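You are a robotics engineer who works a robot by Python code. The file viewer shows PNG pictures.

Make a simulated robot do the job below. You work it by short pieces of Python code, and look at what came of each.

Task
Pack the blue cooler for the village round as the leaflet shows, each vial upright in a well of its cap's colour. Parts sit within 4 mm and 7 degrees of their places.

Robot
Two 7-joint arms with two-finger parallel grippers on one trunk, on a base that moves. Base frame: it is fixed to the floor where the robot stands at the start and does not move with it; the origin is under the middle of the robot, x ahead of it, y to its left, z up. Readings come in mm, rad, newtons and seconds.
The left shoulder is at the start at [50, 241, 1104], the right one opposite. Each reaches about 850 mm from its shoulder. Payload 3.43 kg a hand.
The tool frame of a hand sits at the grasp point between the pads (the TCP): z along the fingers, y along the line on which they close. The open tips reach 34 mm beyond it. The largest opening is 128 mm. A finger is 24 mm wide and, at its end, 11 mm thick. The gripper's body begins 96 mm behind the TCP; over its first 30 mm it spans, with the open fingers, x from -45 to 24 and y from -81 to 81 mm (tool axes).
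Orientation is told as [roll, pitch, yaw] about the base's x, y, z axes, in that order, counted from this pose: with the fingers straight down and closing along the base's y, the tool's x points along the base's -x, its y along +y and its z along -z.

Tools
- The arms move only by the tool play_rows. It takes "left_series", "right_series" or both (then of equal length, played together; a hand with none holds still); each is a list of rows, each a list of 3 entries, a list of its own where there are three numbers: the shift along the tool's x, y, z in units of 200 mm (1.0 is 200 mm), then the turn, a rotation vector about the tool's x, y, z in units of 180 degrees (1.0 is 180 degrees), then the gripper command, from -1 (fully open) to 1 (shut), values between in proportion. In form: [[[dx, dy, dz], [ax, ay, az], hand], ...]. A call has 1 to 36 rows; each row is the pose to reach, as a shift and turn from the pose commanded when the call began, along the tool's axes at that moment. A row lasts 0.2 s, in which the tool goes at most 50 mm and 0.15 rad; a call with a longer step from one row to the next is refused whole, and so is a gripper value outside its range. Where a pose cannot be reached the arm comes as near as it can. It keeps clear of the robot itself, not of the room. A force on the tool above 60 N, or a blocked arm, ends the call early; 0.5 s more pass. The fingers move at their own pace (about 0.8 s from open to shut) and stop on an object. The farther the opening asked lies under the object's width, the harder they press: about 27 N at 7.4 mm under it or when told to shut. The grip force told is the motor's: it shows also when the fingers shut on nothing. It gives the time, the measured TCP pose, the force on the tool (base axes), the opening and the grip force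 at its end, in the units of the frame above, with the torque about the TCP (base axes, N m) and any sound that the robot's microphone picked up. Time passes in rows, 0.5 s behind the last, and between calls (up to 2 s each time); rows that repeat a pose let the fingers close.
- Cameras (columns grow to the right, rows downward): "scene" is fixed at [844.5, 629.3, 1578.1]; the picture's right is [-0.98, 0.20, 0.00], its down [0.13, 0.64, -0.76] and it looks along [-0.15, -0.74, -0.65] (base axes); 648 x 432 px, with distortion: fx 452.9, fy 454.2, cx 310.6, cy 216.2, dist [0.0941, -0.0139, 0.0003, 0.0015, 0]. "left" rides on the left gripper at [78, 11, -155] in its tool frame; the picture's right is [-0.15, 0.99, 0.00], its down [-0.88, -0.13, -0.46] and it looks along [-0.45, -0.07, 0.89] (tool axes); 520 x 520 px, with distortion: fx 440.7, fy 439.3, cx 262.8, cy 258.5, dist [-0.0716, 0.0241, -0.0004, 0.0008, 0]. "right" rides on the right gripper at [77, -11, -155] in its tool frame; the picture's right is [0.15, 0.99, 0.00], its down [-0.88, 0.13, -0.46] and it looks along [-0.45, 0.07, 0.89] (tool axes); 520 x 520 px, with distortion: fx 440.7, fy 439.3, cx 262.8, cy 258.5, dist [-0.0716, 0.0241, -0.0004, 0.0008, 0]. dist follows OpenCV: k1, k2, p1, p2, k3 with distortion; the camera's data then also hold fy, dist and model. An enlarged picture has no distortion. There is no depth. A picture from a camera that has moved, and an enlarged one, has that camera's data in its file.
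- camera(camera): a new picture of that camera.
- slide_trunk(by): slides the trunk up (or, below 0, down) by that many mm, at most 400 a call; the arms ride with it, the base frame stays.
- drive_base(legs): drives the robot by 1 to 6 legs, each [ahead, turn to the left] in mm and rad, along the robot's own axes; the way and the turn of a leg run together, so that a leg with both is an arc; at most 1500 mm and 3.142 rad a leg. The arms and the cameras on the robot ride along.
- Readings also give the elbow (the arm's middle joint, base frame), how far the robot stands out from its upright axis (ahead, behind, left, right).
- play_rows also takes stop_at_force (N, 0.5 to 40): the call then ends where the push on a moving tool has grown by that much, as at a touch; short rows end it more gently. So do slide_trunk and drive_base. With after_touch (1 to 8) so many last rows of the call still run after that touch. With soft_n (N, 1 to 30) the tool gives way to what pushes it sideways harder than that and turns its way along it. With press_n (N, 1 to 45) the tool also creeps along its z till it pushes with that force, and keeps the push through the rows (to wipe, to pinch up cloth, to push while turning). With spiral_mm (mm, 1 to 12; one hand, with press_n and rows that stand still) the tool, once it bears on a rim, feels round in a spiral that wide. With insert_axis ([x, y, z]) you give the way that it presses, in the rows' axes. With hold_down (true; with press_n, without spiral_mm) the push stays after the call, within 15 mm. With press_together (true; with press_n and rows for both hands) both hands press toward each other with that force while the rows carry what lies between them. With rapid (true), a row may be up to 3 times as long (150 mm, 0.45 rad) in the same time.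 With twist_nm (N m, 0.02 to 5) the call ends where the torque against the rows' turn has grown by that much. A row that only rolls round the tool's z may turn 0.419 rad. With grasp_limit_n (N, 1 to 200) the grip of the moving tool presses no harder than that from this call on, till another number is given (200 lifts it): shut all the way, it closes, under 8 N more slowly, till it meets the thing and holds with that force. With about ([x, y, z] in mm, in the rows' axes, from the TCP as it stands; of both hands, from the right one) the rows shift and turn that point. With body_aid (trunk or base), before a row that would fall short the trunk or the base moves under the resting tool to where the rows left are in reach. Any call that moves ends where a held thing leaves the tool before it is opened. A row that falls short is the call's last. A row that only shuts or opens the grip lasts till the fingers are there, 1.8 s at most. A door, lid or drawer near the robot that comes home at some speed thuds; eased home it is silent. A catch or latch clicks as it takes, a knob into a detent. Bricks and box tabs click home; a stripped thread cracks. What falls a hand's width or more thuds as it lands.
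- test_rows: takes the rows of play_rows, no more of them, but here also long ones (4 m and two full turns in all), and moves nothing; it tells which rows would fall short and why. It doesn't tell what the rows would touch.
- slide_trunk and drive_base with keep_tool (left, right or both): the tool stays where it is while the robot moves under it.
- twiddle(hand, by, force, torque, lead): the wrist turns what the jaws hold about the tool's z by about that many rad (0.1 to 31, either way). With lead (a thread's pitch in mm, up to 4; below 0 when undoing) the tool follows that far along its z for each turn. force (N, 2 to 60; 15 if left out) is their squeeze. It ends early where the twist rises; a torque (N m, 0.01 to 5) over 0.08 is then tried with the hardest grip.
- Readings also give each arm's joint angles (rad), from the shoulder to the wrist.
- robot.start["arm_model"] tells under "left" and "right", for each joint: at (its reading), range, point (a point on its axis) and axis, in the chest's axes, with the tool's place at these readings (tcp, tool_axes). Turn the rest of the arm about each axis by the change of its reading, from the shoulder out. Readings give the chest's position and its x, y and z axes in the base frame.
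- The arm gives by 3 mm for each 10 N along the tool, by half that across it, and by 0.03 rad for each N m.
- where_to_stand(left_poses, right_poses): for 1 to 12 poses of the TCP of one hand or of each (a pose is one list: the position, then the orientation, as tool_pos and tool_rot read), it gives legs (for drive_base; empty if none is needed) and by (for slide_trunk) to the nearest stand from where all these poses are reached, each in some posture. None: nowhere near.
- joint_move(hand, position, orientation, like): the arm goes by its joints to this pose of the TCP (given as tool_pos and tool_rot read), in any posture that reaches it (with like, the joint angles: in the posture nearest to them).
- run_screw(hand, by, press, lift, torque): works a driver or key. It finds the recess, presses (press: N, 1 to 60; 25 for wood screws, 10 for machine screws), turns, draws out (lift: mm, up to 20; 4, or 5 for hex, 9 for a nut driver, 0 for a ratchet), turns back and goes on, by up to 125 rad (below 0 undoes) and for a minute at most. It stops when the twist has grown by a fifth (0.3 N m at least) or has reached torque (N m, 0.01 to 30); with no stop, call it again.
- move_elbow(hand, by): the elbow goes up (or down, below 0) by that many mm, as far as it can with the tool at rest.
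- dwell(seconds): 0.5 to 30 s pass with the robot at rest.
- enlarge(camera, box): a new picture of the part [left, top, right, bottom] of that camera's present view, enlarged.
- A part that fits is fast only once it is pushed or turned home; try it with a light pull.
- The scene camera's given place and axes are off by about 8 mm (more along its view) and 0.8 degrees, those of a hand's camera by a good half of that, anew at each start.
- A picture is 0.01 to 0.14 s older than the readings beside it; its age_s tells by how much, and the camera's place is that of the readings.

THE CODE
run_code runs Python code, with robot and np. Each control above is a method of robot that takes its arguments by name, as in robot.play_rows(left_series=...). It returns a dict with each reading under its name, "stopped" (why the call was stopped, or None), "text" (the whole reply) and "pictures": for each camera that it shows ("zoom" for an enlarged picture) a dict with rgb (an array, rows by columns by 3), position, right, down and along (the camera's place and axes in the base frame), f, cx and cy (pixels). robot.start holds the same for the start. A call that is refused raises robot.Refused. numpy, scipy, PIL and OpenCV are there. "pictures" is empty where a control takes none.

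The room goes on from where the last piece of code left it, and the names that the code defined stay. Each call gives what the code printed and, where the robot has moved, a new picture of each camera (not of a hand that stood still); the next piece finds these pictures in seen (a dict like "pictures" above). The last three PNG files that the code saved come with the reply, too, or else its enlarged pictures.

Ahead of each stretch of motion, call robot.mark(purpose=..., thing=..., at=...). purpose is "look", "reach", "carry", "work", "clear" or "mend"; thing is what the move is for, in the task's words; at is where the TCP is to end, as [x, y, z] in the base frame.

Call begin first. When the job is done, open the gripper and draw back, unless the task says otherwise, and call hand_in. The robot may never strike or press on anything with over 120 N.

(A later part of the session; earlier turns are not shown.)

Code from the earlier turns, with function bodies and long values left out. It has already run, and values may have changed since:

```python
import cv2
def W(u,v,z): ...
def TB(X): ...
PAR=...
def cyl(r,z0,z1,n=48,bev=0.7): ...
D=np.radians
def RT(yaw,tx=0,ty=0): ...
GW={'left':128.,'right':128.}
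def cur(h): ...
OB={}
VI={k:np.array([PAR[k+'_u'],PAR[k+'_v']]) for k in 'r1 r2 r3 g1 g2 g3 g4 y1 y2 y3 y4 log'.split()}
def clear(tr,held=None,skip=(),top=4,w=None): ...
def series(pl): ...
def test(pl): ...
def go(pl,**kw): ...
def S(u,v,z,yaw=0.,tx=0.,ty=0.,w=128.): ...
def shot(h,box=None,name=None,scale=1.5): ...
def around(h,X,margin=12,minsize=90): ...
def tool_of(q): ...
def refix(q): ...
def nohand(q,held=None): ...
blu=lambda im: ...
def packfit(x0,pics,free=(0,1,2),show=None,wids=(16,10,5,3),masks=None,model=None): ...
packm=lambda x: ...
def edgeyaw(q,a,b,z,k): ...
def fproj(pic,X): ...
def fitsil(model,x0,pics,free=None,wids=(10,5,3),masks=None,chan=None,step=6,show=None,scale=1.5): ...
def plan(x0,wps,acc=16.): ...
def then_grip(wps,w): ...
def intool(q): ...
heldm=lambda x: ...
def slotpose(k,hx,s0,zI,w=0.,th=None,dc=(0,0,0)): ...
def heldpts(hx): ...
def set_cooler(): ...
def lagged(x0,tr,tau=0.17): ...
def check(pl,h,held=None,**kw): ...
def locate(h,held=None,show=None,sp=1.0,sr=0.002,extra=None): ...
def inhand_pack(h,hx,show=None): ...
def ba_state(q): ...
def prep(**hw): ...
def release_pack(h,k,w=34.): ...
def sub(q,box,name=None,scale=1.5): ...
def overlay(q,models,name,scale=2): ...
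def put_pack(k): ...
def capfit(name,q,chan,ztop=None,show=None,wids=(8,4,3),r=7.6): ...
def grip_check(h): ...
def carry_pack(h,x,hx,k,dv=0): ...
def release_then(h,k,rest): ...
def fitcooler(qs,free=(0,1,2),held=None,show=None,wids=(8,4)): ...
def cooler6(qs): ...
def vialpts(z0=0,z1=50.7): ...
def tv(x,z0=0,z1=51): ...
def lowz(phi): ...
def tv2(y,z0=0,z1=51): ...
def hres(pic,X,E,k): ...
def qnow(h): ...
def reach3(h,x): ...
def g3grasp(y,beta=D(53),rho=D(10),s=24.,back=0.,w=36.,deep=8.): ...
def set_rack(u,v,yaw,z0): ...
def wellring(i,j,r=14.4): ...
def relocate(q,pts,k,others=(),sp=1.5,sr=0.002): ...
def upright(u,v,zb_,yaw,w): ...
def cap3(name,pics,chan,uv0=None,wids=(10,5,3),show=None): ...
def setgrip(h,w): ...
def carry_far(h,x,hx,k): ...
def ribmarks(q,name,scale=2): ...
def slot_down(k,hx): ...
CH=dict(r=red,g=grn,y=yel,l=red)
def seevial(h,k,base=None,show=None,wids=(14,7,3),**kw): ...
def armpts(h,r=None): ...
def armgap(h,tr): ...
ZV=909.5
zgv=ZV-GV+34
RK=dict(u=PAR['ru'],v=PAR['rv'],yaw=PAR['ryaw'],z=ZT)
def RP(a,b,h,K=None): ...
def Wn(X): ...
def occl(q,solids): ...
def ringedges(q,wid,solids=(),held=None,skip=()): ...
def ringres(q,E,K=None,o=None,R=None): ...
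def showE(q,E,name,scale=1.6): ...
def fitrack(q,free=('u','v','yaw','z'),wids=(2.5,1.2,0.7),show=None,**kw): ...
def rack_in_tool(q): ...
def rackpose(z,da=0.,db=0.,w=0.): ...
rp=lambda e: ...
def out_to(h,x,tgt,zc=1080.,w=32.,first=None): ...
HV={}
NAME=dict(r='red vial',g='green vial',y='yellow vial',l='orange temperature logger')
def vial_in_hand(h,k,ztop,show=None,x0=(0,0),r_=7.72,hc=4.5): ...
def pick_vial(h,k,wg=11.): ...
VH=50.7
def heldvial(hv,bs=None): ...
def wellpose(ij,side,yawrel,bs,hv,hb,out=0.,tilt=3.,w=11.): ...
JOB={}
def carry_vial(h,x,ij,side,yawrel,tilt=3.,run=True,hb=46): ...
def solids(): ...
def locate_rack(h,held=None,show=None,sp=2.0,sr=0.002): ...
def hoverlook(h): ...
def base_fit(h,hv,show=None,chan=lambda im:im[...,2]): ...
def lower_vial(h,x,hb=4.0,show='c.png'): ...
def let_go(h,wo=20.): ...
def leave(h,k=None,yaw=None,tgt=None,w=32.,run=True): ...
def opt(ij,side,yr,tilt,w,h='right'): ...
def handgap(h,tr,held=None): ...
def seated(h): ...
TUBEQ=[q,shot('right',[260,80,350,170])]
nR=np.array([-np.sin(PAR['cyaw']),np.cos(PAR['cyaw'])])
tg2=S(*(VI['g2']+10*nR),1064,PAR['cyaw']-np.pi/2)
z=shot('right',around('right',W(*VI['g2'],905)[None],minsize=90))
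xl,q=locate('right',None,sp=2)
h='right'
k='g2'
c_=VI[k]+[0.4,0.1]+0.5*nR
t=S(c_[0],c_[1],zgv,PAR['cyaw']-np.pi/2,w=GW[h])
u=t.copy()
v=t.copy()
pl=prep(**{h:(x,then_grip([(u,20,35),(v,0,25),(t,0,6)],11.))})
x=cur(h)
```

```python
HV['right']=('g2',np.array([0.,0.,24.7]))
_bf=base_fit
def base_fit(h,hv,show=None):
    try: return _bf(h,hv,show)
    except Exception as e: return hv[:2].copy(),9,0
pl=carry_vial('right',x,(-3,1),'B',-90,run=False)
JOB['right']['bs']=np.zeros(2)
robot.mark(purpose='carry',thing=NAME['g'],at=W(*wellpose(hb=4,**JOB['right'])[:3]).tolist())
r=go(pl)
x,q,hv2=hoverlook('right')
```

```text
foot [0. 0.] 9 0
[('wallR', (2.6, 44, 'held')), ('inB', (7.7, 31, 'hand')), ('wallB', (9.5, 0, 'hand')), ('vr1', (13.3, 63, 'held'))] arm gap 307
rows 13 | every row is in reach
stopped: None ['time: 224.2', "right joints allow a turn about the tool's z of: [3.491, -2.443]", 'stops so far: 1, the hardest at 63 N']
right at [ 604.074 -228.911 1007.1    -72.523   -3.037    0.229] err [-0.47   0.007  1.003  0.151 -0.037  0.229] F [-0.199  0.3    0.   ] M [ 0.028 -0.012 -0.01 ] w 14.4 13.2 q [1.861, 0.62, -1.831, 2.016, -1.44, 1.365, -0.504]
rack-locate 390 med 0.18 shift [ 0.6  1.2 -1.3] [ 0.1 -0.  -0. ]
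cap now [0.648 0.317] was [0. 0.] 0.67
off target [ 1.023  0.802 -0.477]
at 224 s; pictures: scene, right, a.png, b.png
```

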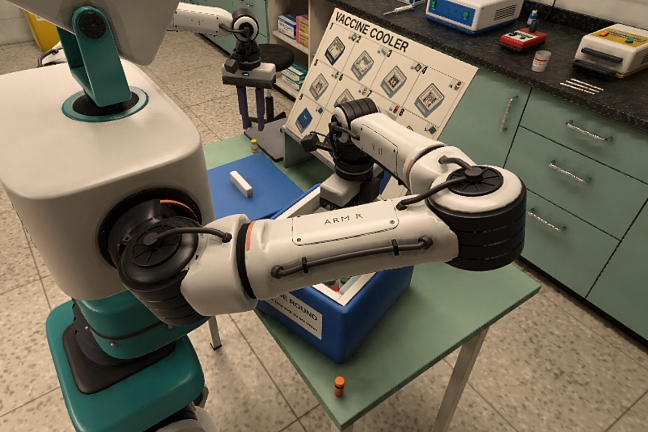

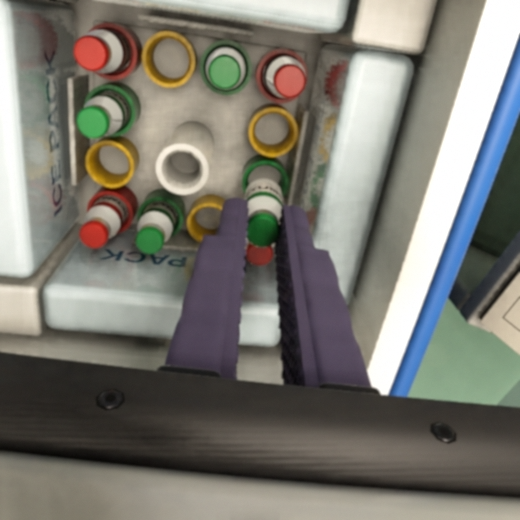

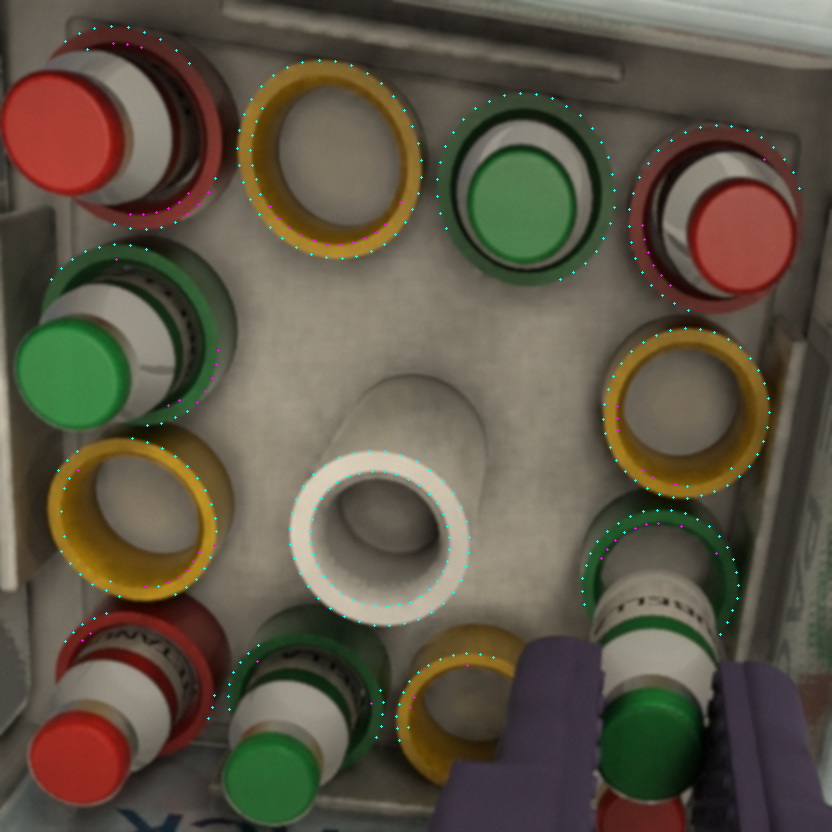

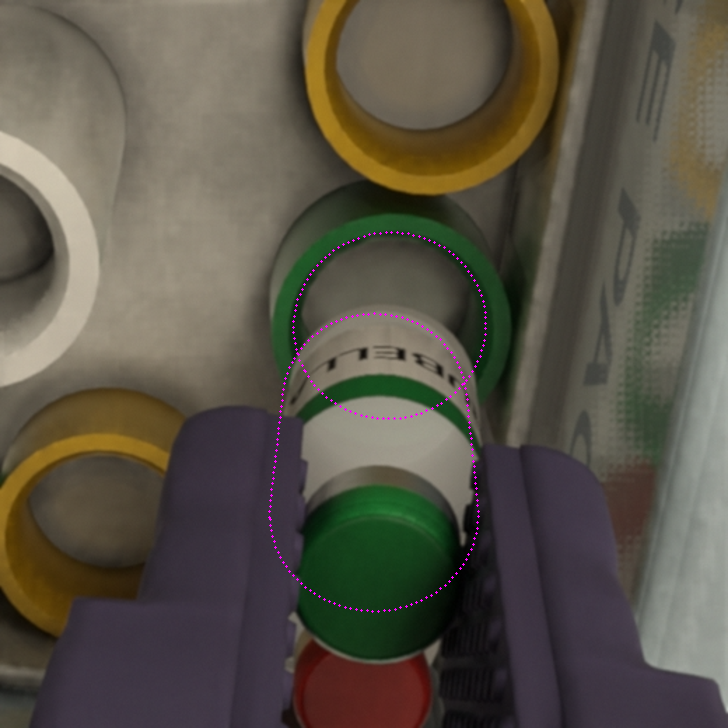

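```python
HV['right']=('g2',np.array([0.65,0.3,24.7]));JOB['right']['hv']=HV['right'][1];TUBEQ.append(q)
r=lower_vial('right',x)
seated('right')
let_go('right')
for yw in range(-180,31,15):
    x_=S(*VI['y4'],zgv,D(yw),w=32);xh=x_.copy();xh[2]=1080
    print(yw,clear([x_],skip=['y4','table'],top=2),clear([xh],skip=['y4','table'],top=1),reach3('right',x_),armgap('right',[x_]))
```

```text
foot [0.356 0.304] 0.61 62
[('inB', (4.1, 6, 'hand')), ('vr1', (10.9, 5, 'hand')), ('tube', (12.0, 6, 'hand'))] [('inB', (2.1, 0, 'hand')), ('tube', (9.5, 0, 'hand'))]
stopped: None ['time: 226.3', "right joints allow a turn about the tool's z of: [3.491, -2.443]", 'stops so far: 1, the hardest at 63 N']
right at [ 601.757 -229.783  964.9    -72.518   -2.922    0.057] err [-0.686 -0.583  0.819  0.156  0.078  0.057] F [0.17  0.146 0.3  ] M [ 0.02 -0.03  0.  ] w 14.4 13.4 q [1.778, 0.602, -1.88, 1.998, -1.538, 1.302, -0.49]
rack-locate 317 med 0.16 shift [ 0.4  0.9 -0.5] [ 0.02 -0.02 -0.02]
from target [-0.37   0.387 -0.521]
grip 227.1 None 19.8 0.1 F [-0.229  0.747  0.2  ] []
-180 [('board', (6.5, 0, 'hand')), ('wallB', (10.7, 0, 'hand'))] [('wallB', (40.4, 0, 'hand'))] (np.float64(0.0), array([ 1.67, -0.09, -1.87,  1.27, -1.38,  1.3 ,  1.34])) 154
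-165 [('board', (1.8, 0, 'hand')), ('wallB', (9.3, 0, 'hand'))] [('wallB', (39.7, 0, 'hand'))] (np.float64(0.0), array([ 1.65, -0.08, -1.84,  1.27, -1.41,  1.33,  1.08])) 143
-150 [('board', (2.8, 0, 'hand')), ('wallB', (15.7, 0, 'hand'))] [('wallB', (41.0, 0, 'hand'))] (np.float64(0.0), array([ 1.64, -0.08, -1.83,  1.27, -1.43,  1.34,  0.82])) 141
-135 [('board', (11.0, 0, 'hand')), ('wallB', (21.3, 0, 'hand'))] [('wallB', (44.2, 0, 'hand'))] (np.float64(0.0), array([ 1.64, -0.08, -1.84,  1.27, -1.41,  1.33,  0.56])) 126
-120 [('board', (16.8, 0, 'hand')), ('wallB', (21.3, 0, 'hand'))] [('wallB', (47.3, 0, 'hand'))] (np.float64(0.0), array([ 1.64, -0.08, -1.84,  1.27, -1.42,  1.33,  0.3 ])) 115
-105 [('board', (14.4, 0, 'hand')), ('wallB', (21.3, 0, 'hand'))] [('wallB', (50.4, 0, 'hand'))] (np.float64(0.0), array([ 1.62, -0.08, -1.81,  1.27, -1.45,  1.35,  0.04])) 117
-90 [('board', (17.0, 0, 'hand')), ('wallB', (21.3, 0, 'hand'))] [('wallB', (49.2, 0, 'hand'))] (np.float64(0.0), array([ 1.61, -0.07, -1.79,  1.27, -1.47,  1.37, -0.22])) 119
-75 [('board', (10.1, 0, 'hand')), ('wallB', (21.3, 0, 'hand'))] [('wallB', (46.3, 0, 'hand'))] (np.float64(0.0), array([ 1.58, -0.07, -1.75,  1.27, -1.51,  1.4 , -0.48])) 114
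-60 [('board', (7.3, 0, 'hand')), ('wallB', (19.4, 0, 'hand'))] [('wallB', (42.7, 0, 'hand'))] (np.float64(0.0), array([ 1.56, -0.06, -1.73,  1.27, -1.53,  1.42, -0.74])) 121
-45 [('board', (9.9, 0, 'hand')), ('wallB', (12.5, 0, 'hand'))] [('wallB', (40.2, 0, 'hand'))] (np.float64(0.0), array([ 1.55, -0.06, -1.72,  1.27, -1.54,  1.42, -1.  ])) 140
-30 [('wallB', (9.0, 0, 'hand')), ('wallL', (9.0, 0, 'hand'))] [('wallB', (39.7, 0, 'hand'))] (np.float64(0.0), array([ 1.59, -0.07, -1.77,  1.27, -1.49,  1.38, -1.27])) 142
-15 [('wallB', (11.3, 0, 'hand')), ('wallL', (11.3, 0, 'hand'))] [('wallB', (40.6, 0, 'hand'))] (np.float64(0.0), array([ 1.59, -0.07, -1.77,  1.27, -1.5 ,  1.39, -1.53])) 150
0 [('wallB', (10.7, 0, 'hand')), ('wallL', (10.7, 0, 'hand'))] [('wallB', (40.4, 0, 'hand'))] (np.float64(0.0), array([ 1.56, -0.06, -1.73,  1.27, -1.53,  1.42, -1.79])) 154
15 [('wallB', (9.3, 0, 'hand')), ('wallL', (9.3, 0, 'hand'))] [('wallB', (39.7, 0, 'hand'))] (np.float64(0.0), array([ 1.59, -0.07, -1.77,  1.27, -1.49,  1.39, -2.05])) 143
30 [('wallB', (15.7, 0, 'hand')), ('wallL', (15.7, 0, 'hand'))] [('wallB', (41.0, 0, 'hand'))] (np.float64(0.0), array([ 1.6 , -0.07, -1.78,  1.27, -1.48,  1.38, -2.31])) 141
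at 227 s; pictures: scene, right, c.png
```

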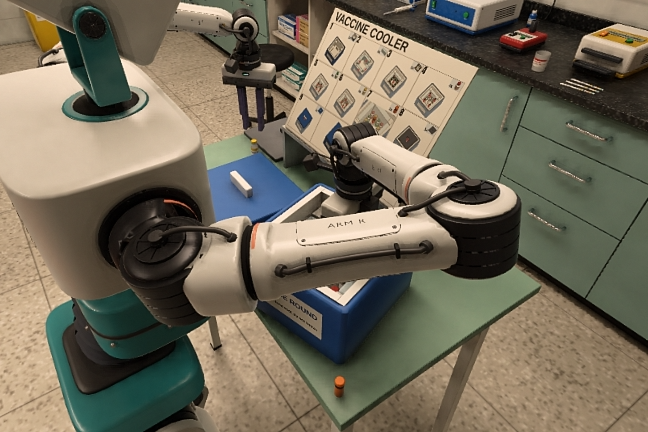

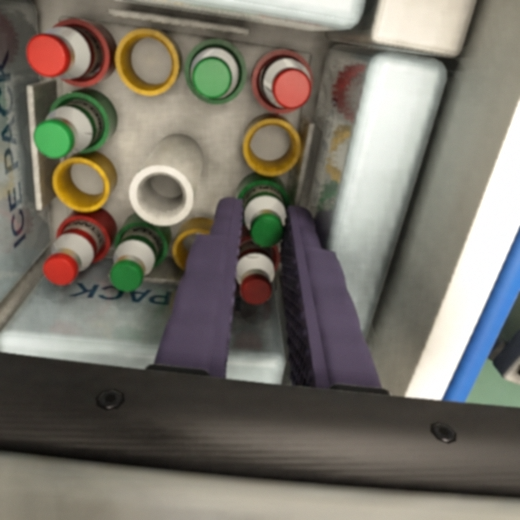

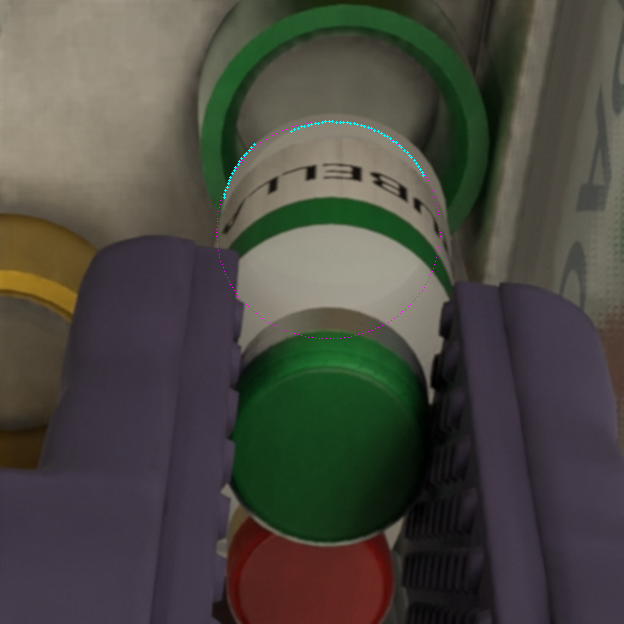

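```python
pl=leave('right','y4',-90,run=False);print(handgap('right',pl['right'][1]))
r=leave('right','y4',-90)
print(seevial('right','y4',show='a.png'),VI['y4'])
```

```text
rack-locate 319 med 0.17 shift [ 0.3  0.9 -0.4] [ 0.01 -0.01 -0.03]
[('vg2', (0.3, 0, 'hand')), ('inB', (1.5, 0, 'hand')), ('tube', (9.9, 35, 'hand')), ('vr1', (10.6, 34, 'hand')), ('ribB', (18.3, 32, 'hand'))] arm gap 119
rows 13 | every row is in reach
105
rack-locate 326 med 0.17 shift [ 0.3  0.9 -0.4] [ 0.03 -0.02 -0.03]
[('vg2', (0.3, 0, 'hand')), ('inB', (1.5, 0, 'hand')), ('tube', (9.9, 35, 'hand')), ('vr1', (10.6, 34, 'hand')), ('ribB', (18.2, 0, 'hand'))] arm gap 119
rows 13 | every row is in reach
stopped: None ['time: 230.1', "right joints allow a turn about the tool's z of: [3.316, -2.618]", 'stops so far: 1, the hardest at 63 N']
right at [ 557.994 -433.184  986.3    -89.992    0.057   -0.115] err [-1.306 -1.784  1.8    0.008  0.057 -0.115] F [-0.309 -0.738  0.2  ] M [ 0.009 -0.004  0.01 ] w 31.7 0.1 q [1.77, -0.098, -1.845, 1.262, -1.286, 1.361, -0.255]
Traceback (most recent call last):
  File "code80", line 4, in seevial
    x_,e,n=capfit(k,z,CH[k[0]],wids=wids,show=show,**kw);return x_,round(e,2),n
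           ~~~~~~^^^^^^^^^^^^^^^^^^^^^^^^^^^^^^^^^^^^^^^
  File "code52", line 7, in capfit
    x,e,n=fitsil(lambda x:cyl(x[2],zt-4.5,zt)+W(x[0],x[1],0),[*VI[name],r],[q],wids=wids,chan=chan,step=3,masks=[nohand(q)],show=show);return x,e,n
          ~~~~~~^^^^^^^^^^^^^^^^^^^^^^^^^^^^^^^^^^^^^^^^^^^^^^^^^^^^^^^^^^^^^^^^^^^^^^^^^^^^^^^^^^^^^^^^^^^^^^^^^^^^^^^^^^^^^^^^^^^^^^
  File "code40", line 17, in fitsil
    r=least_squares(res,x[free],loss='cauchy',f_scale=max(0.7,wid/4),x_scale='jac');x[free]=r.x
  File "code40", line 16, in res
    return np.concatenate(out)
           ~~~~~~~~~~~~~~^^^^^
ValueError: need at least one array to concatenate
at 230 s; pictures: scene, right, 503_zoom.png, 507_zoom.png, 510_zoom.png
```

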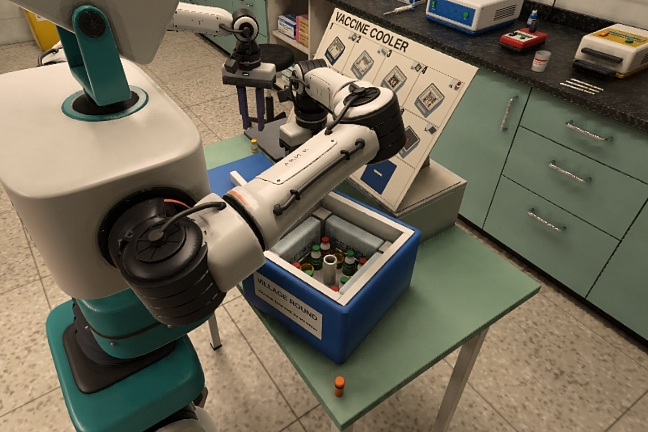

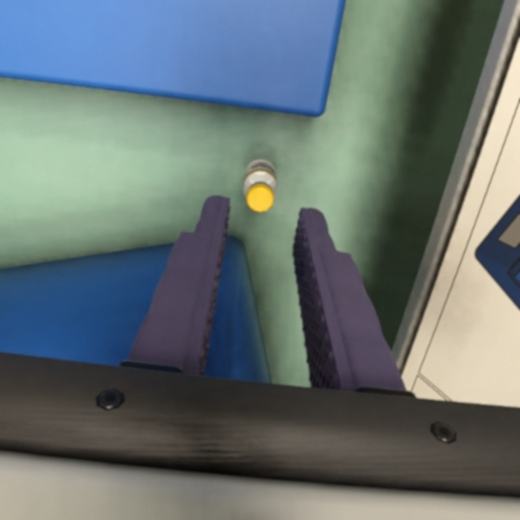

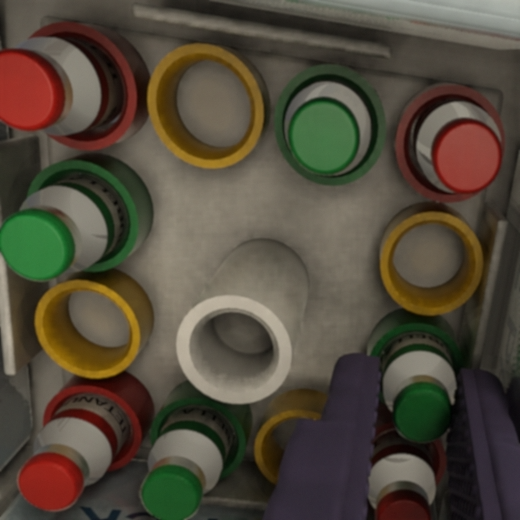

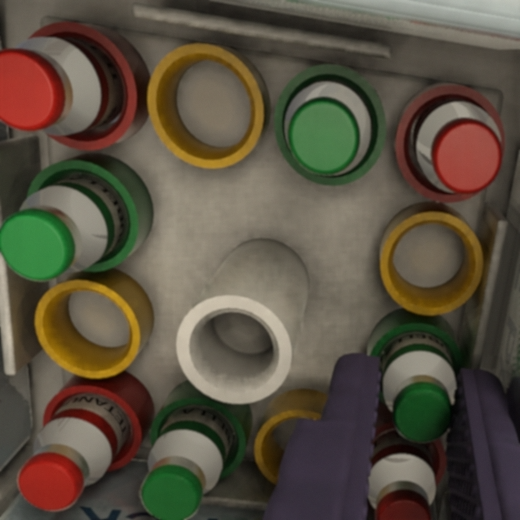

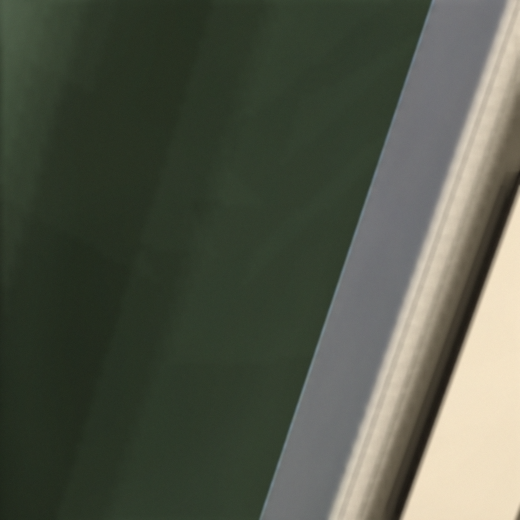

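```python
x=cur('right');print(seevial('right','y4',show='a.png'),VI['y4'])
z=shot('right',[0,0,520,520]);print(OB['board'],OB['stand'])
from PIL import Image,ImageDraw
```

```text
(array([ 559.454, -430.824,    7.717]), 0.25, 169) [ 559.3 -431.4]
(array([ 405.781, -455.622, 1115.196]), array([  4, 216, 154]), array([[ 0.868, -0.02 , -0.496],
       [ 0.017,  1.   , -0.01 ],
       [ 0.496,  0.   ,  0.869]])) (array([ 385., -448.,  920.]), array([110., 222.,  62.]), array([[ 1.   , -0.016,  0.   ],
       [ 0.016,  1.   ,  0.   ],
       [ 0.   ,  0.   ,  1.   ]]))
at 230 s; pictures: a.png
```

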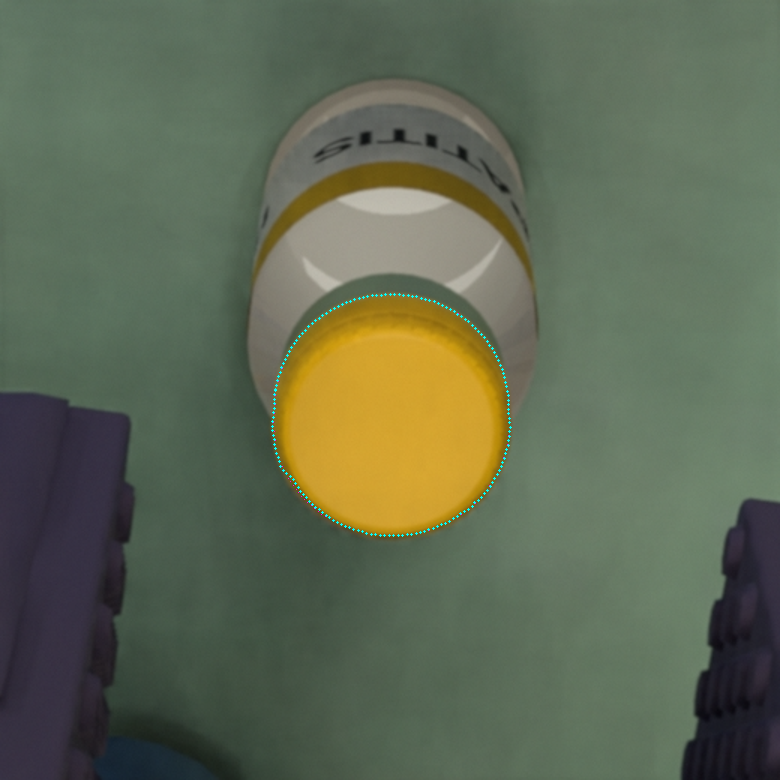

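```python
c,hh,R=OB['board'];P=np.array([c+R@(hh*[sx,sy,-1]) for sx in(-1,1) for sy in(-1,1)]+[c+R@(hh*[sx,sy,-.3]) for sx in(-1,1) for sy in(-1,1)])
def drawpts(q,P,name,scale=1.5):
    im=np.array(Image.fromarray(q['rgb'].astype(np.uint8)).resize((int(q['rgb'].shape[1]*scale),int(q['rgb'].shape[0]*scale)),Image.BICUBIC))
    d=np.array([W(*p) for p in P])-q['position'];a=d@q['along'];uv=np.c_[d@q['right']/a*q['f']+q['cx'],d@q['down']/a*q['f']+q['cy']]
    for p_,a_ in zip((uv+.5)*scale-.5,a):
        if a_>0 and np.abs(p_).max()<5000: cv2.circle(im,(int(round(p_[0])),int(round(p_[1]))),1,(255,0,255),-1)
    Image.fromarray(im).save(name)
P=np.array([c+R@(hh*[sx,sy,-1]) for sx in(-1,1) for sy in np.linspace(-1,1,150)]);print(P[[0,-1,149,150]])
drawpts(z,P,'a.png')
```

```text
[[ 482.941 -670.122  979.46 ]
 [ 481.248 -238.07   983.425]
 [ 474.301 -238.209  979.46 ]
 [ 489.888 -669.983  983.425]]
at 230 s; pictures: a.png
```

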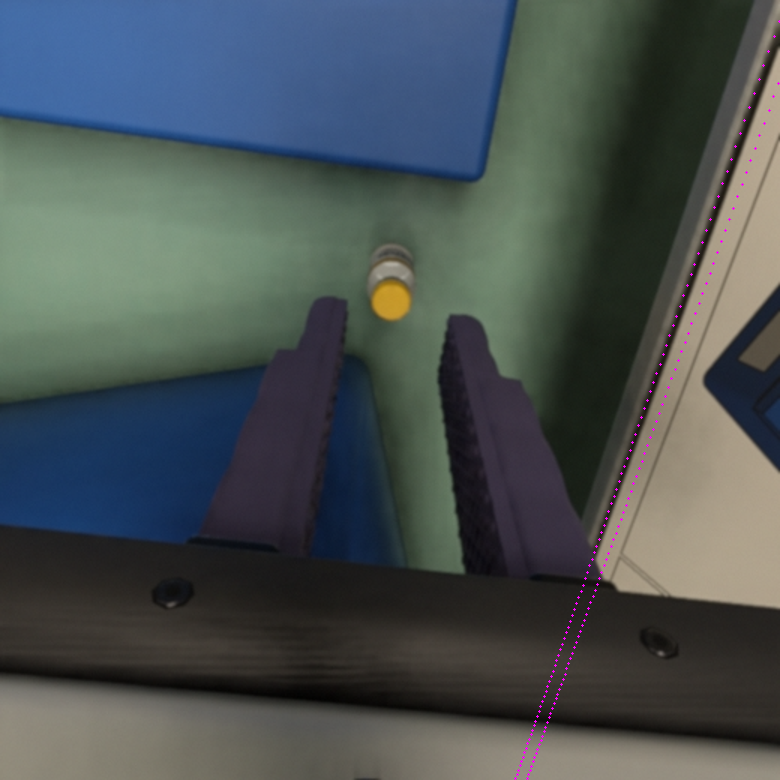

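```python
x=pick_vial('right','y4')
opt((-1,3),'F',-90,0,18.5);opt((-1,3),'R',-90,2,18.5)
pl=carry_vial('right',x,(-1,3),'R',-90,tilt=1.,run=False)
```

```text
seen y4 [ 559.452 -430.827    7.715] 0.27 169
[('board', (17.1, 4, 'hand')), ('wallB', (21.3, 4, 'hand')), ('wallL', (21.3, 4, 'hand')), ('stand', (31.3, 1, 'hand'))]
stopped: None ['time: 231.9', "right joints allow a turn about the tool's z of: [3.316, -2.618]", 'stops so far: 1, the hardest at 63 N']
right at [ 559.053 -430.917  935.3    -89.992    0.057   -0.115] err [-0.399 -0.09   0.8    0.084  0.057 -0.115] F [-0.045  0.669  0.   ] M [-0.017 -0.015 -0.02 ] w 15.0 11.0 q [1.686, -0.106, -1.902, 1.255, -1.347, 1.285, -0.248]
in hand [ 0.274  0.175 24.961] 0.85 156
(-1, 3) F -90 0 18.5 right open [('vr1', (3.1, 0, 'hand')), ('vg3', (3.1, 0, 'hand')), ('inR', (5.5, 0, 'hand'))] | shut [('vr1', (4.9, 0, 'hand')), ('vg3', (4.9, 0, 'hand'))] (np.float64(0.0), array([ 1.88,  0.71, -2.  ,  2.08, -1.47,  1.27, -0.55]))
(-1, 3) R -90 2 18.5 right open [('vr1', (1.4, 0, 'hand')), ('vg3', (4.5, 0, 'hand')), ('inR', (4.9, 0, 'hand'))] | shut [('vr1', (3.2, 0, 'hand')), ('inR', (5.0, 0, 'hand'))] (np.float64(0.0), array([ 1.86,  0.69, -1.99,  2.03, -1.43,  1.29, -0.58]))
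foot [ 0.347 -0.765] 0.23 80
[('inR', (8.0, 30, 'hand')), ('vr1', (12.4, 71, 'held')), ('vg3', (14.0, 28, 'held')), ('wallB', (15.5, 49, 'held'))] arm gap 119
rows 15 | every row is in reach
at 232 s; pictures: scene, right, a.png
```

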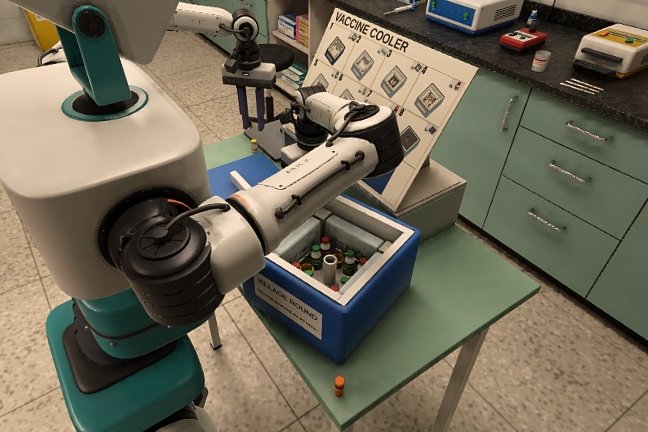

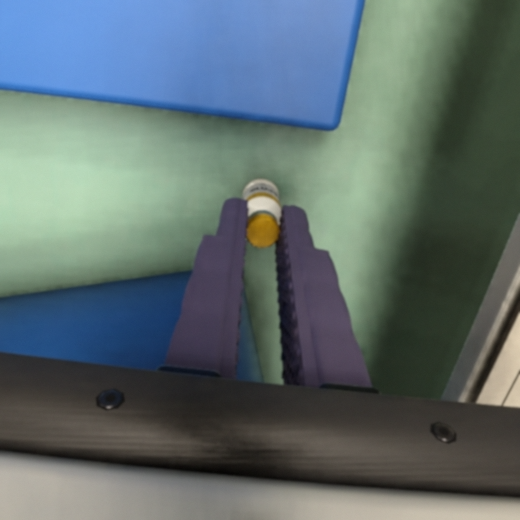

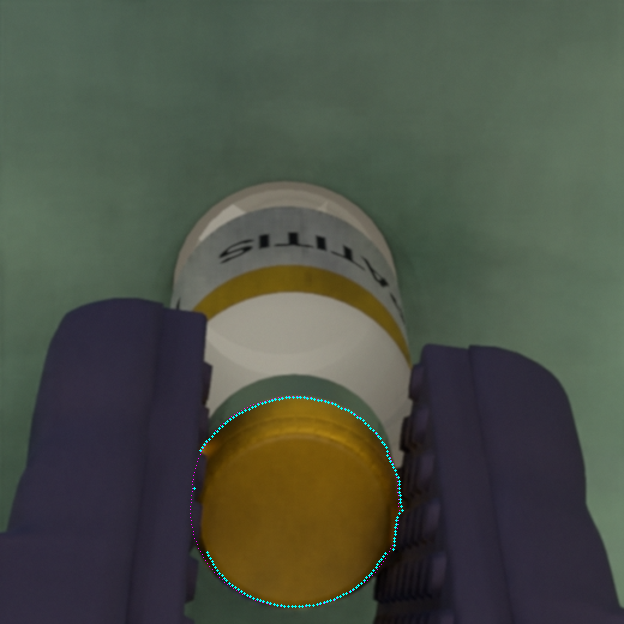

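```python
r=carry_vial('right',x,(-1,3),'F',-90,tilt=0.)
x,q,hv2=hoverlook('right');TUBEQ.append(q)
def capat(q,ij,col,show=None):
    c=RP(ij[0]*15.5,ij[1]*15.5,0);zt=RK['z']+3+VH
    x_,e,n=fitsil(lambda x:cyl(7.7,zt-4.5,zt)+W(x[0],x[1],0),[c[0],c[1]],[q],wids=(16,8,3),chan=CH[col],step=3,masks=[nohand(q)],show=show)
    d=x_[:2]-c[:2];cy,sy=np.cos(RK['yaw']),np.sin(RK['yaw']);return np.round([d[0]*cy+d[1]*sy,-d[0]*sy+d[1]*cy],1),round(e,2),n
print(capat(q,(-3,3),'r'),capat(q,(1,3),'g'))
```

```text
foot [ 0.347 -0.767] 0.23 80
[('inR', (6.3, 35, 'hand')), ('vr1', (10.4, 71, 'held')), ('wallB', (15.5, 49, 'held')), ('wallL', (15.5, 49, 'held'))] arm gap 119
rows 15 | every row is in reach
stopped: None ['time: 235.3', "right joints allow a turn about the tool's z of: [3.84, -2.443]", 'stops so far: 1, the hardest at 63 N']
right at [ 616.157 -188.977 1005.2    -72.803   -0.057    0.057] err [-0.327  3.379 -1.261 -0.129 -0.057  0.057] F [-0.393 -0.161  0.5  ] M [0.039 0.016 0.01 ] w 14.7 14.2 q [1.834, 0.737, -1.81, 2.056, -1.426, 1.426, -0.571]
rack-locate 387 med 0.20 shift [ 0.3 -0.  -1.2] [ 0.08 -0.06 -0.06]
cap now [0.251 0.31 ] was [0.274 0.175] 0.99
off target [ 0.258  2.015 -3.118]
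(array([0.1, 0.8]), 0.36, 40) (array([0.8, 0.7]), 0.59, 60)
at 235 s; pictures: scene, right, a.png, b.png
```

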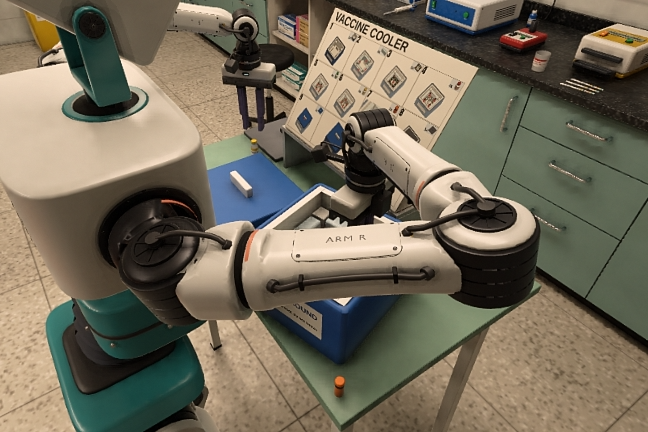

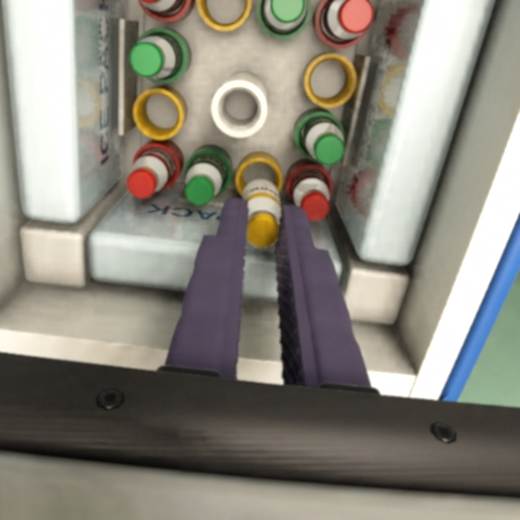

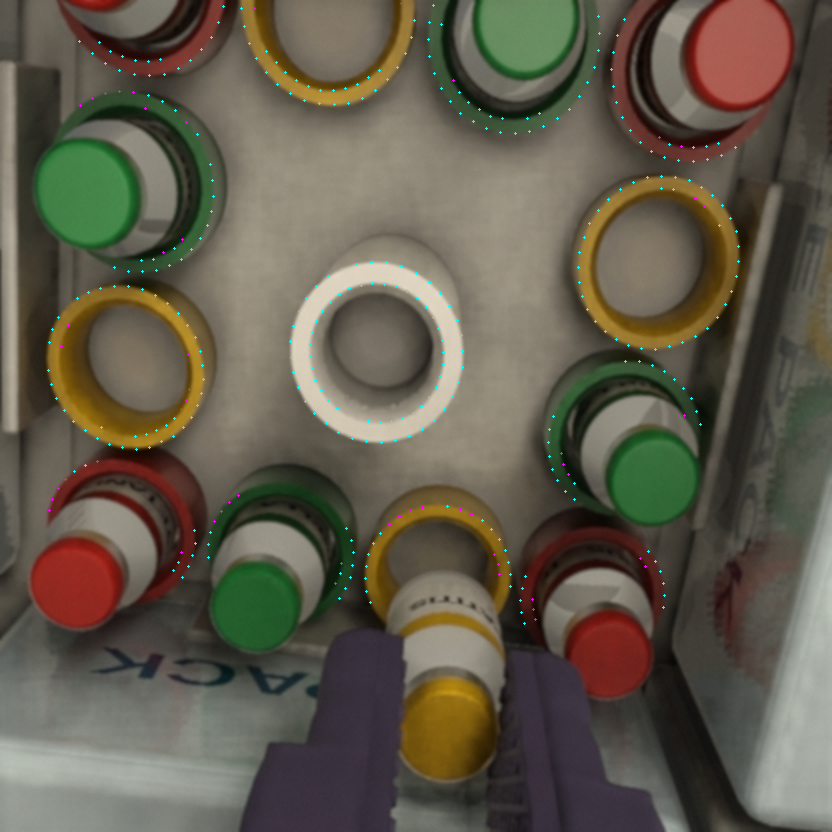

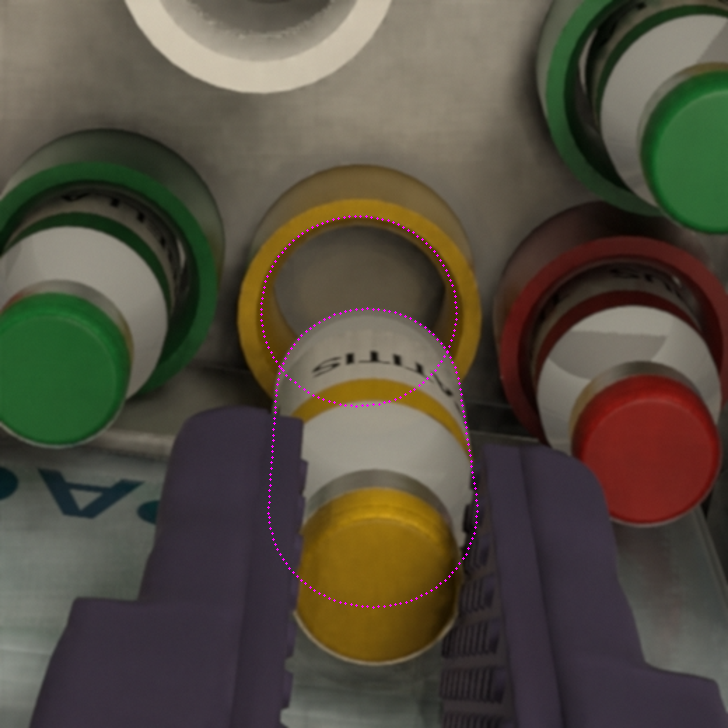

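```python
r=lower_vial('right',x)
seated('right')
let_go('right',18.5)
ZL=897.9
for yw in (-180,-135,-90,-45,0):
    for lean in ((0,0),(8,0),(-8,0),(0,8),(0,-8),(0,12),(0,-12),(12,0),(-12,0)):
        x_=S(*VI['log'],ZL+22,D(yw),D(lean[0]),D(lean[1]),w=32)
        e,q_=reach3('right',x_)
        if e<0.5: print(yw,lean,TB(RT(*x_[3:6])[:,2]).round(2),q_,clear([x_],skip=['log','table'],top=1))
print([ (j['range']) for j in robot.start['arm_model']['right']['joints']] if 'joints' in robot.start['arm_model']['right'] else robot.start['arm_model']['right'])
```

```text
foot [ 0.342 -0.785] 0.22 80
[('vr1', (4.1, 5, 'hand')), ('inR', (4.4, 0, 'hand')), ('vg3', (5.7, 6, 'hand'))] [('vr1', (1.5, 0, 'hand')), ('vg3', (3.1, 0, 'hand'))]
stopped: None ['time: 237.3', "right joints allow a turn about the tool's z of: [3.491, -2.443]", 'stops so far: 1, the hardest at 63 N']
right at [ 617.65  -191.88   967.2    -72.918   -0.172    0.057] err [-0.727 -0.11   2.739 -0.244 -0.172  0.057] F [-0.116 -0.277 -0.6  ] M [ 0.028 -0.012 -0.01 ] w 14.7 14.1 q [1.772, 0.724, -1.869, 2.065, -1.515, 1.353, -0.545]
rack-locate 320 med 0.18 shift [ 0.9  0.9 -1.4] [ 0.1  -0.01 -0.06]
from target [0.947 0.37  0.83 ]
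grip 237.9 None 18.4 0.0 F [-0.03   0.446 -0.5  ] []
-180 (0, -8) [ 0.14  0.   -0.99] [ 1.68  1.44 -1.99  2.47 -1.69  1.43  1.04] [('wallF', (2.4, 0, 'hand'))]
-180 (0, -12) [ 0.21  0.   -0.98] [ 1.69  1.4  -2.01  2.41 -1.61  1.45  1.02] [('wallF', (-0.4, 0, 'hand'))]
-135 (8, 0) [ 0.1  -0.1  -0.99] [ 1.66  1.56 -1.98  2.47 -1.68  1.36  0.14] [('wallF', (22.9, 0, 'hand'))]
-135 (0, -12) [ 0.15  0.15 -0.98] [ 1.7   1.29 -2.03  2.48 -1.73  1.52  0.44] [('wallF', (3.4, 0, 'hand'))]
-135 (12, 0) [ 0.15 -0.15 -0.98] [ 1.67  1.56 -1.98  2.42 -1.59  1.35  0.07] [('wallF', (23.1, 0, 'hand'))]
-90 (8, 0) [ 0.14  0.   -0.99] [ 1.69  1.44 -2.01  2.47 -1.69  1.43 -0.53] [('wallF', (11.8, 0, 'hand'))]
-90 (12, 0) [ 0.21  0.   -0.98] [ 1.7   1.4  -2.01  2.41 -1.61  1.45 -0.55] [('wallF', (10.4, 0, 'hand'))]
-45 (0, 8) [ 0.1  -0.1  -0.99] [ 1.67  1.56 -1.98  2.47 -1.68  1.36 -1.43] [('wallR', (5.9, 0, 'hand'))]
-45 (0, 12) [ 0.15 -0.15 -0.98] [ 1.67  1.56 -1.98  2.42 -1.59  1.35 -1.5 ] [('wallR', (5.5, 0, 'hand'))]
-45 (12, 0) [ 0.15  0.15 -0.98] [ 1.74  1.28 -2.08  2.48 -1.73  1.51 -1.13] [('wallR', (-12.3, 0, 'hand'))]
0 (0, 8) [ 0.14  0.   -0.99] [ 1.7   1.44 -2.02  2.47 -1.69  1.43 -2.1 ] [('wallR', (-0.5, 0, 'hand'))]
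0 (0, 12) [ 0.21  0.   -0.98] [ 1.7   1.4  -2.02  2.41 -1.61  1.45 -2.12] [('wallR', (-4.8, 0, 'hand'))]
{'at': [2.1204, 0.74438, -1.4186, 1.70047, -1.05662, 2.00992, -2.0347], 'range': [[-1.15192, 2.96706], [-0.40143, 2.56563], [-2.56563, 2.56563], [0.03491, 2.51327], [-2.86234, 2.86234], [-2.00713, 2.00713], [-3.00197, 3.00197]], 'point': [[50.0, -176.7, 0.0], [50.0, -241.1, 0.0], [108.3, -304.2, 35.7], [254.3, -436.6, 128.7], [307.0, -370.6, 178.4], [390.0, -205.6, 265.2], [389.8, -205.5, 210.2]], 'axis': [[0.0, -1.0, 0.0], [0.5224, 0.0, -0.8527], [0.6272, -0.6775, 0.3842], [-0.6039, -0.1115, 0.7892], [0.4066, 0.8085, 0.4253], [-0.8939, 0.4482, 0.0026], [-0.0022, 0.0013, -1.0]], 'slides': [False, False, False, False, False, False, False], 'tcp': [389.5, -205.3, 29.2], 'tool_axes': [[-1.0, 0.001, 0.0022], [0.001, 1.0, 0.0013], [-0.0022, 0.0013, -1.0]]}
at 238 s; pictures: scene, right, c.png
```

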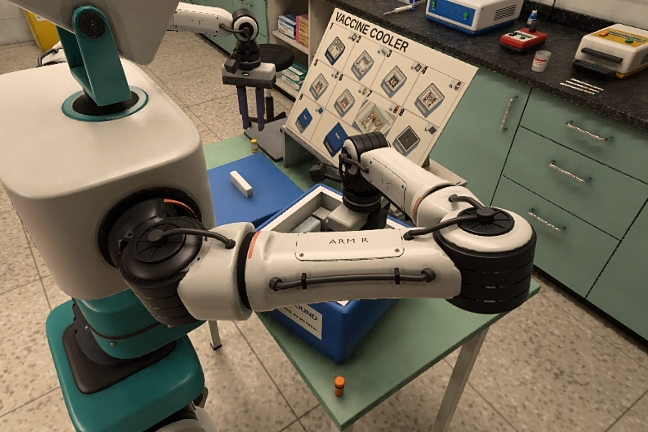

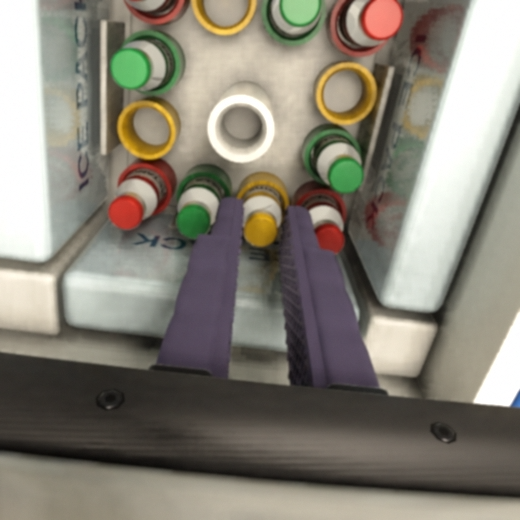

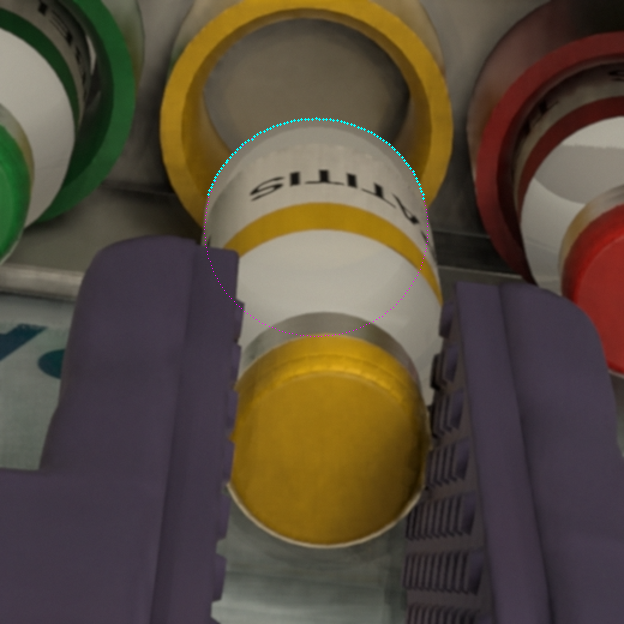

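```python
x,q=locate_rack('right');z=sub(q,[200,85,285,170]) 
def ring(r,z_,n=60): a=np.linspace(0,2*np.pi,n,endpoint=False);c=RP(0,0,0);return np.c_[c[0]+r*np.cos(a),c[1]+r*np.sin(a),np.full(n,z_)]
ims=[]
for i,qq in enumerate([TUBEQ[0],TUBEQ[2],TUBEQ[3]]):
    drawpts(qq,np.vstack([ring(9.25,RK['z']+h_,40) for h_ in (35,)]+[ring(13,RK['z']+65.1,40)]),'t%d.npy.png'%i,4)
    im=Image.open('t%d.npy.png'%i);c=W(*RP(0,0,50))-qq['position'];a=c@qq['along'];u_,v_=(c@qq['right']/a*qq['f']+qq['cx'])*4,(c@qq['down']/a*qq['f']+qq['cy'])*4
    ims.append(im.crop((int(u_-260),int(v_-260),int(u_+260),int(v_+300))))
o=Image.new('RGB',(520*3,560));[o.paste(im,(520*i,0)) for i,im in enumerate(ims)];o.save('a.png')
import os;[os.remove('t%d.npy.png'%i) for i in range(3)]
for yw in (-90,-80,-70,-60,-50):
    for ty in (10,14,18,22):
        x_=S(*VI['log'],ZL+24,D(yw),0,D(ty),w=32);x_[:2]-=TB(RT(*x_[3:6])[:,2])[:2]*29
        e,q_=reach3('right',x_);print(yw,ty,e,q_,clear([x_],skip=['log','table'],top=1))
```

```text
rack-locate 325 med 0.20 shift [ 1.2  0.5 -1.1] [ 0.17 -0.05 -0.09]
-90 10 4.7 [ 1.12  1.7  -1.47  2.49 -1.68  1.19 -0.77] [('wallF', (21.5, 0, 'hand'))]
-90 14 0.0 [ 1.63  1.77 -1.95  2.48 -1.65  1.22 -0.87] [('wallF', (21.4, 0, 'hand'))]
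-90 18 0.0 [ 1.63  1.82 -1.96  2.44 -1.57  1.18 -0.98] [('wallF', (21.3, 0, 'hand'))]
-90 22 0.0 [ 1.63  1.86 -1.97  2.4  -1.49  1.16 -1.09] [('wallF', (21.2, 0, 'hand'))]
-80 10 0.0 [ 1.64  1.69 -1.95  2.49 -1.69  1.28 -0.93] [('wallF', (17.7, 0, 'hand'))]
-80 14 0.0 [ 1.64  1.73 -1.95  2.45 -1.61  1.25 -1.04] [('wallF', (17.5, 0, 'hand'))]
-80 18 0.0 [ 1.64  1.77 -1.96  2.4  -1.53  1.22 -1.14] [('wallF', (17.5, 0, 'hand'))]
-80 22 0.0 [ 1.65  1.79 -1.97  2.35 -1.45  1.21 -1.24] [('wallF', (17.4, 0, 'hand'))]
-70 10 0.0 [ 1.65  1.66 -1.96  2.47 -1.66  1.31 -1.1 ] [('wallF', (15.6, 0, 'hand'))]
-70 14 0.0 [ 1.65  1.69 -1.96  2.42 -1.58  1.28 -1.2 ] [('wallF', (15.5, 0, 'hand'))]
-70 18 0.0 [ 1.65  1.71 -1.96  2.37 -1.5   1.26 -1.29] [('wallF', (15.4, 0, 'hand'))]
-70 22 0.0 [ 1.66  1.72 -1.98  2.32 -1.41  1.25 -1.38] [('wallF', (15.4, 0, 'hand'))]
-60 10 0.0 [ 1.66  1.62 -1.96  2.45 -1.64  1.33 -1.26] [('wallR', (12.0, 0, 'hand'))]
-60 14 0.0 [ 1.66  1.64 -1.96  2.4  -1.56  1.31 -1.35] [('wallF', (14.7, 0, 'hand'))]
-60 18 0.0 [ 1.66  1.65 -1.97  2.34 -1.47  1.3  -1.43] [('wallF', (15.9, 0, 'hand'))]
-60 22 0.0 [ 1.66  1.65 -1.98  2.28 -1.39  1.3  -1.52] [('wallF', (15.9, 0, 'hand'))]
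-50 10 0.0 [ 1.67  1.59 -1.97  2.44 -1.63  1.35 -1.41] [('wallR', (9.4, 0, 'hand'))]
-50 14 0.0 [ 1.67  1.59 -1.97  2.38 -1.54  1.34 -1.49] [('wallR', (11.6, 0, 'hand'))]
-50 18 0.0 [ 1.67  1.59 -1.97  2.32 -1.46  1.34 -1.57] [('wallF', (13.1, 0, 'hand'))]
-50 22 0.0 [ 1.67  1.58 -1.98  2.26 -1.38  1.34 -1.64] [('wallF', (14.6, 0, 'hand'))]
at 238 s; pictures: a.png
```

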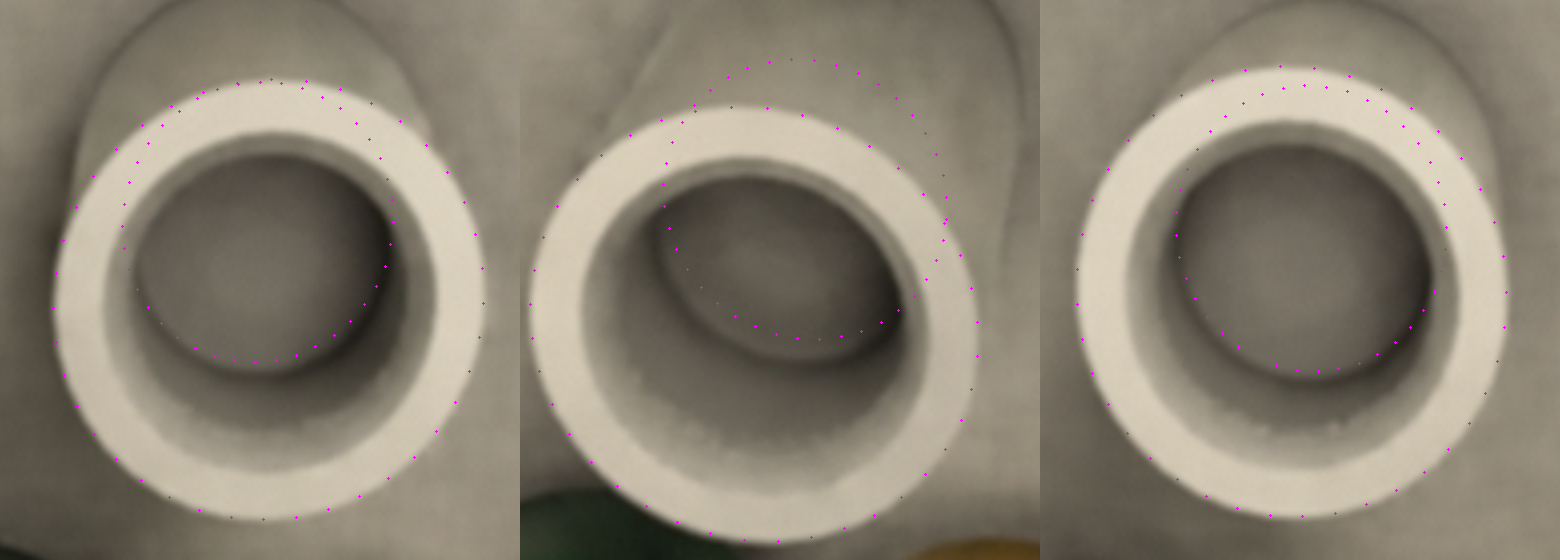

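```python
def logpose(top,yaw=D(-70),ty=D(16),d=(0,0,26.),w=32.):
    x_=S(0,0,0,yaw,0,ty,w);x_[:3]=np.array(top)-TB(RT(*x_[3:6])@np.array(d));return x_
xg=logpose([*VI['log'],ZL]);xh=xg.copy();xh[2]+=50
print(xg,clear([xg],skip=['log','table'],top=2),reach3('right',xg),reach3('right',xh))
pl=leave('right',tgt=xh,run=False)
t=robot.test_rows(**series({'right':(pl['right'][0],np.vstack([pl['right'][1],(xh+xg)/2,xg]))}));print(t['text'])
print([reach3('right',t_)[1][3] for t_ in pl['right'][1]])
```

```text
[758.067 -36.684 922.893  -1.222   0.      0.279  32.   ] [('wallF', (15.0, 0, 'hand')), ('wallR', (15.0, 0, 'hand'))] (np.float64(0.0), array([ 1.65,  1.7 , -1.96,  2.4 , -1.54,  1.27, -1.24])) (np.float64(0.0), array([ 1.76,  1.73, -1.84,  2.43, -1.39,  1.44, -1.21]))
rack-locate 321 med 0.18 shift [ 1.1  0.6 -1.2] [ 0.15 -0.02 -0.06]
[('vy4', (1.4, 34, 'hand')), ('vg3', (2.9, 34, 'hand')), ('vr1', (3.2, 34, 'hand')), ('inR', (5.3, 37, 'hand')), ('wallF', (7.5, 53, 'hand'))] arm gap 332
rows 13 | every row is in reach
every row is in reach
[np.float64(2.08), np.float64(2.08), np.float64(2.07), np.float64(2.06), np.float64(2.12), np.float64(2.22), np.float64(2.31), np.float64(2.36), np.float64(2.39), np.float64(2.42), np.float64(2.44), np.float64(2.44), np.float64(2.43)]
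at 238 s; pictures: scene, 541_zoom.png
```

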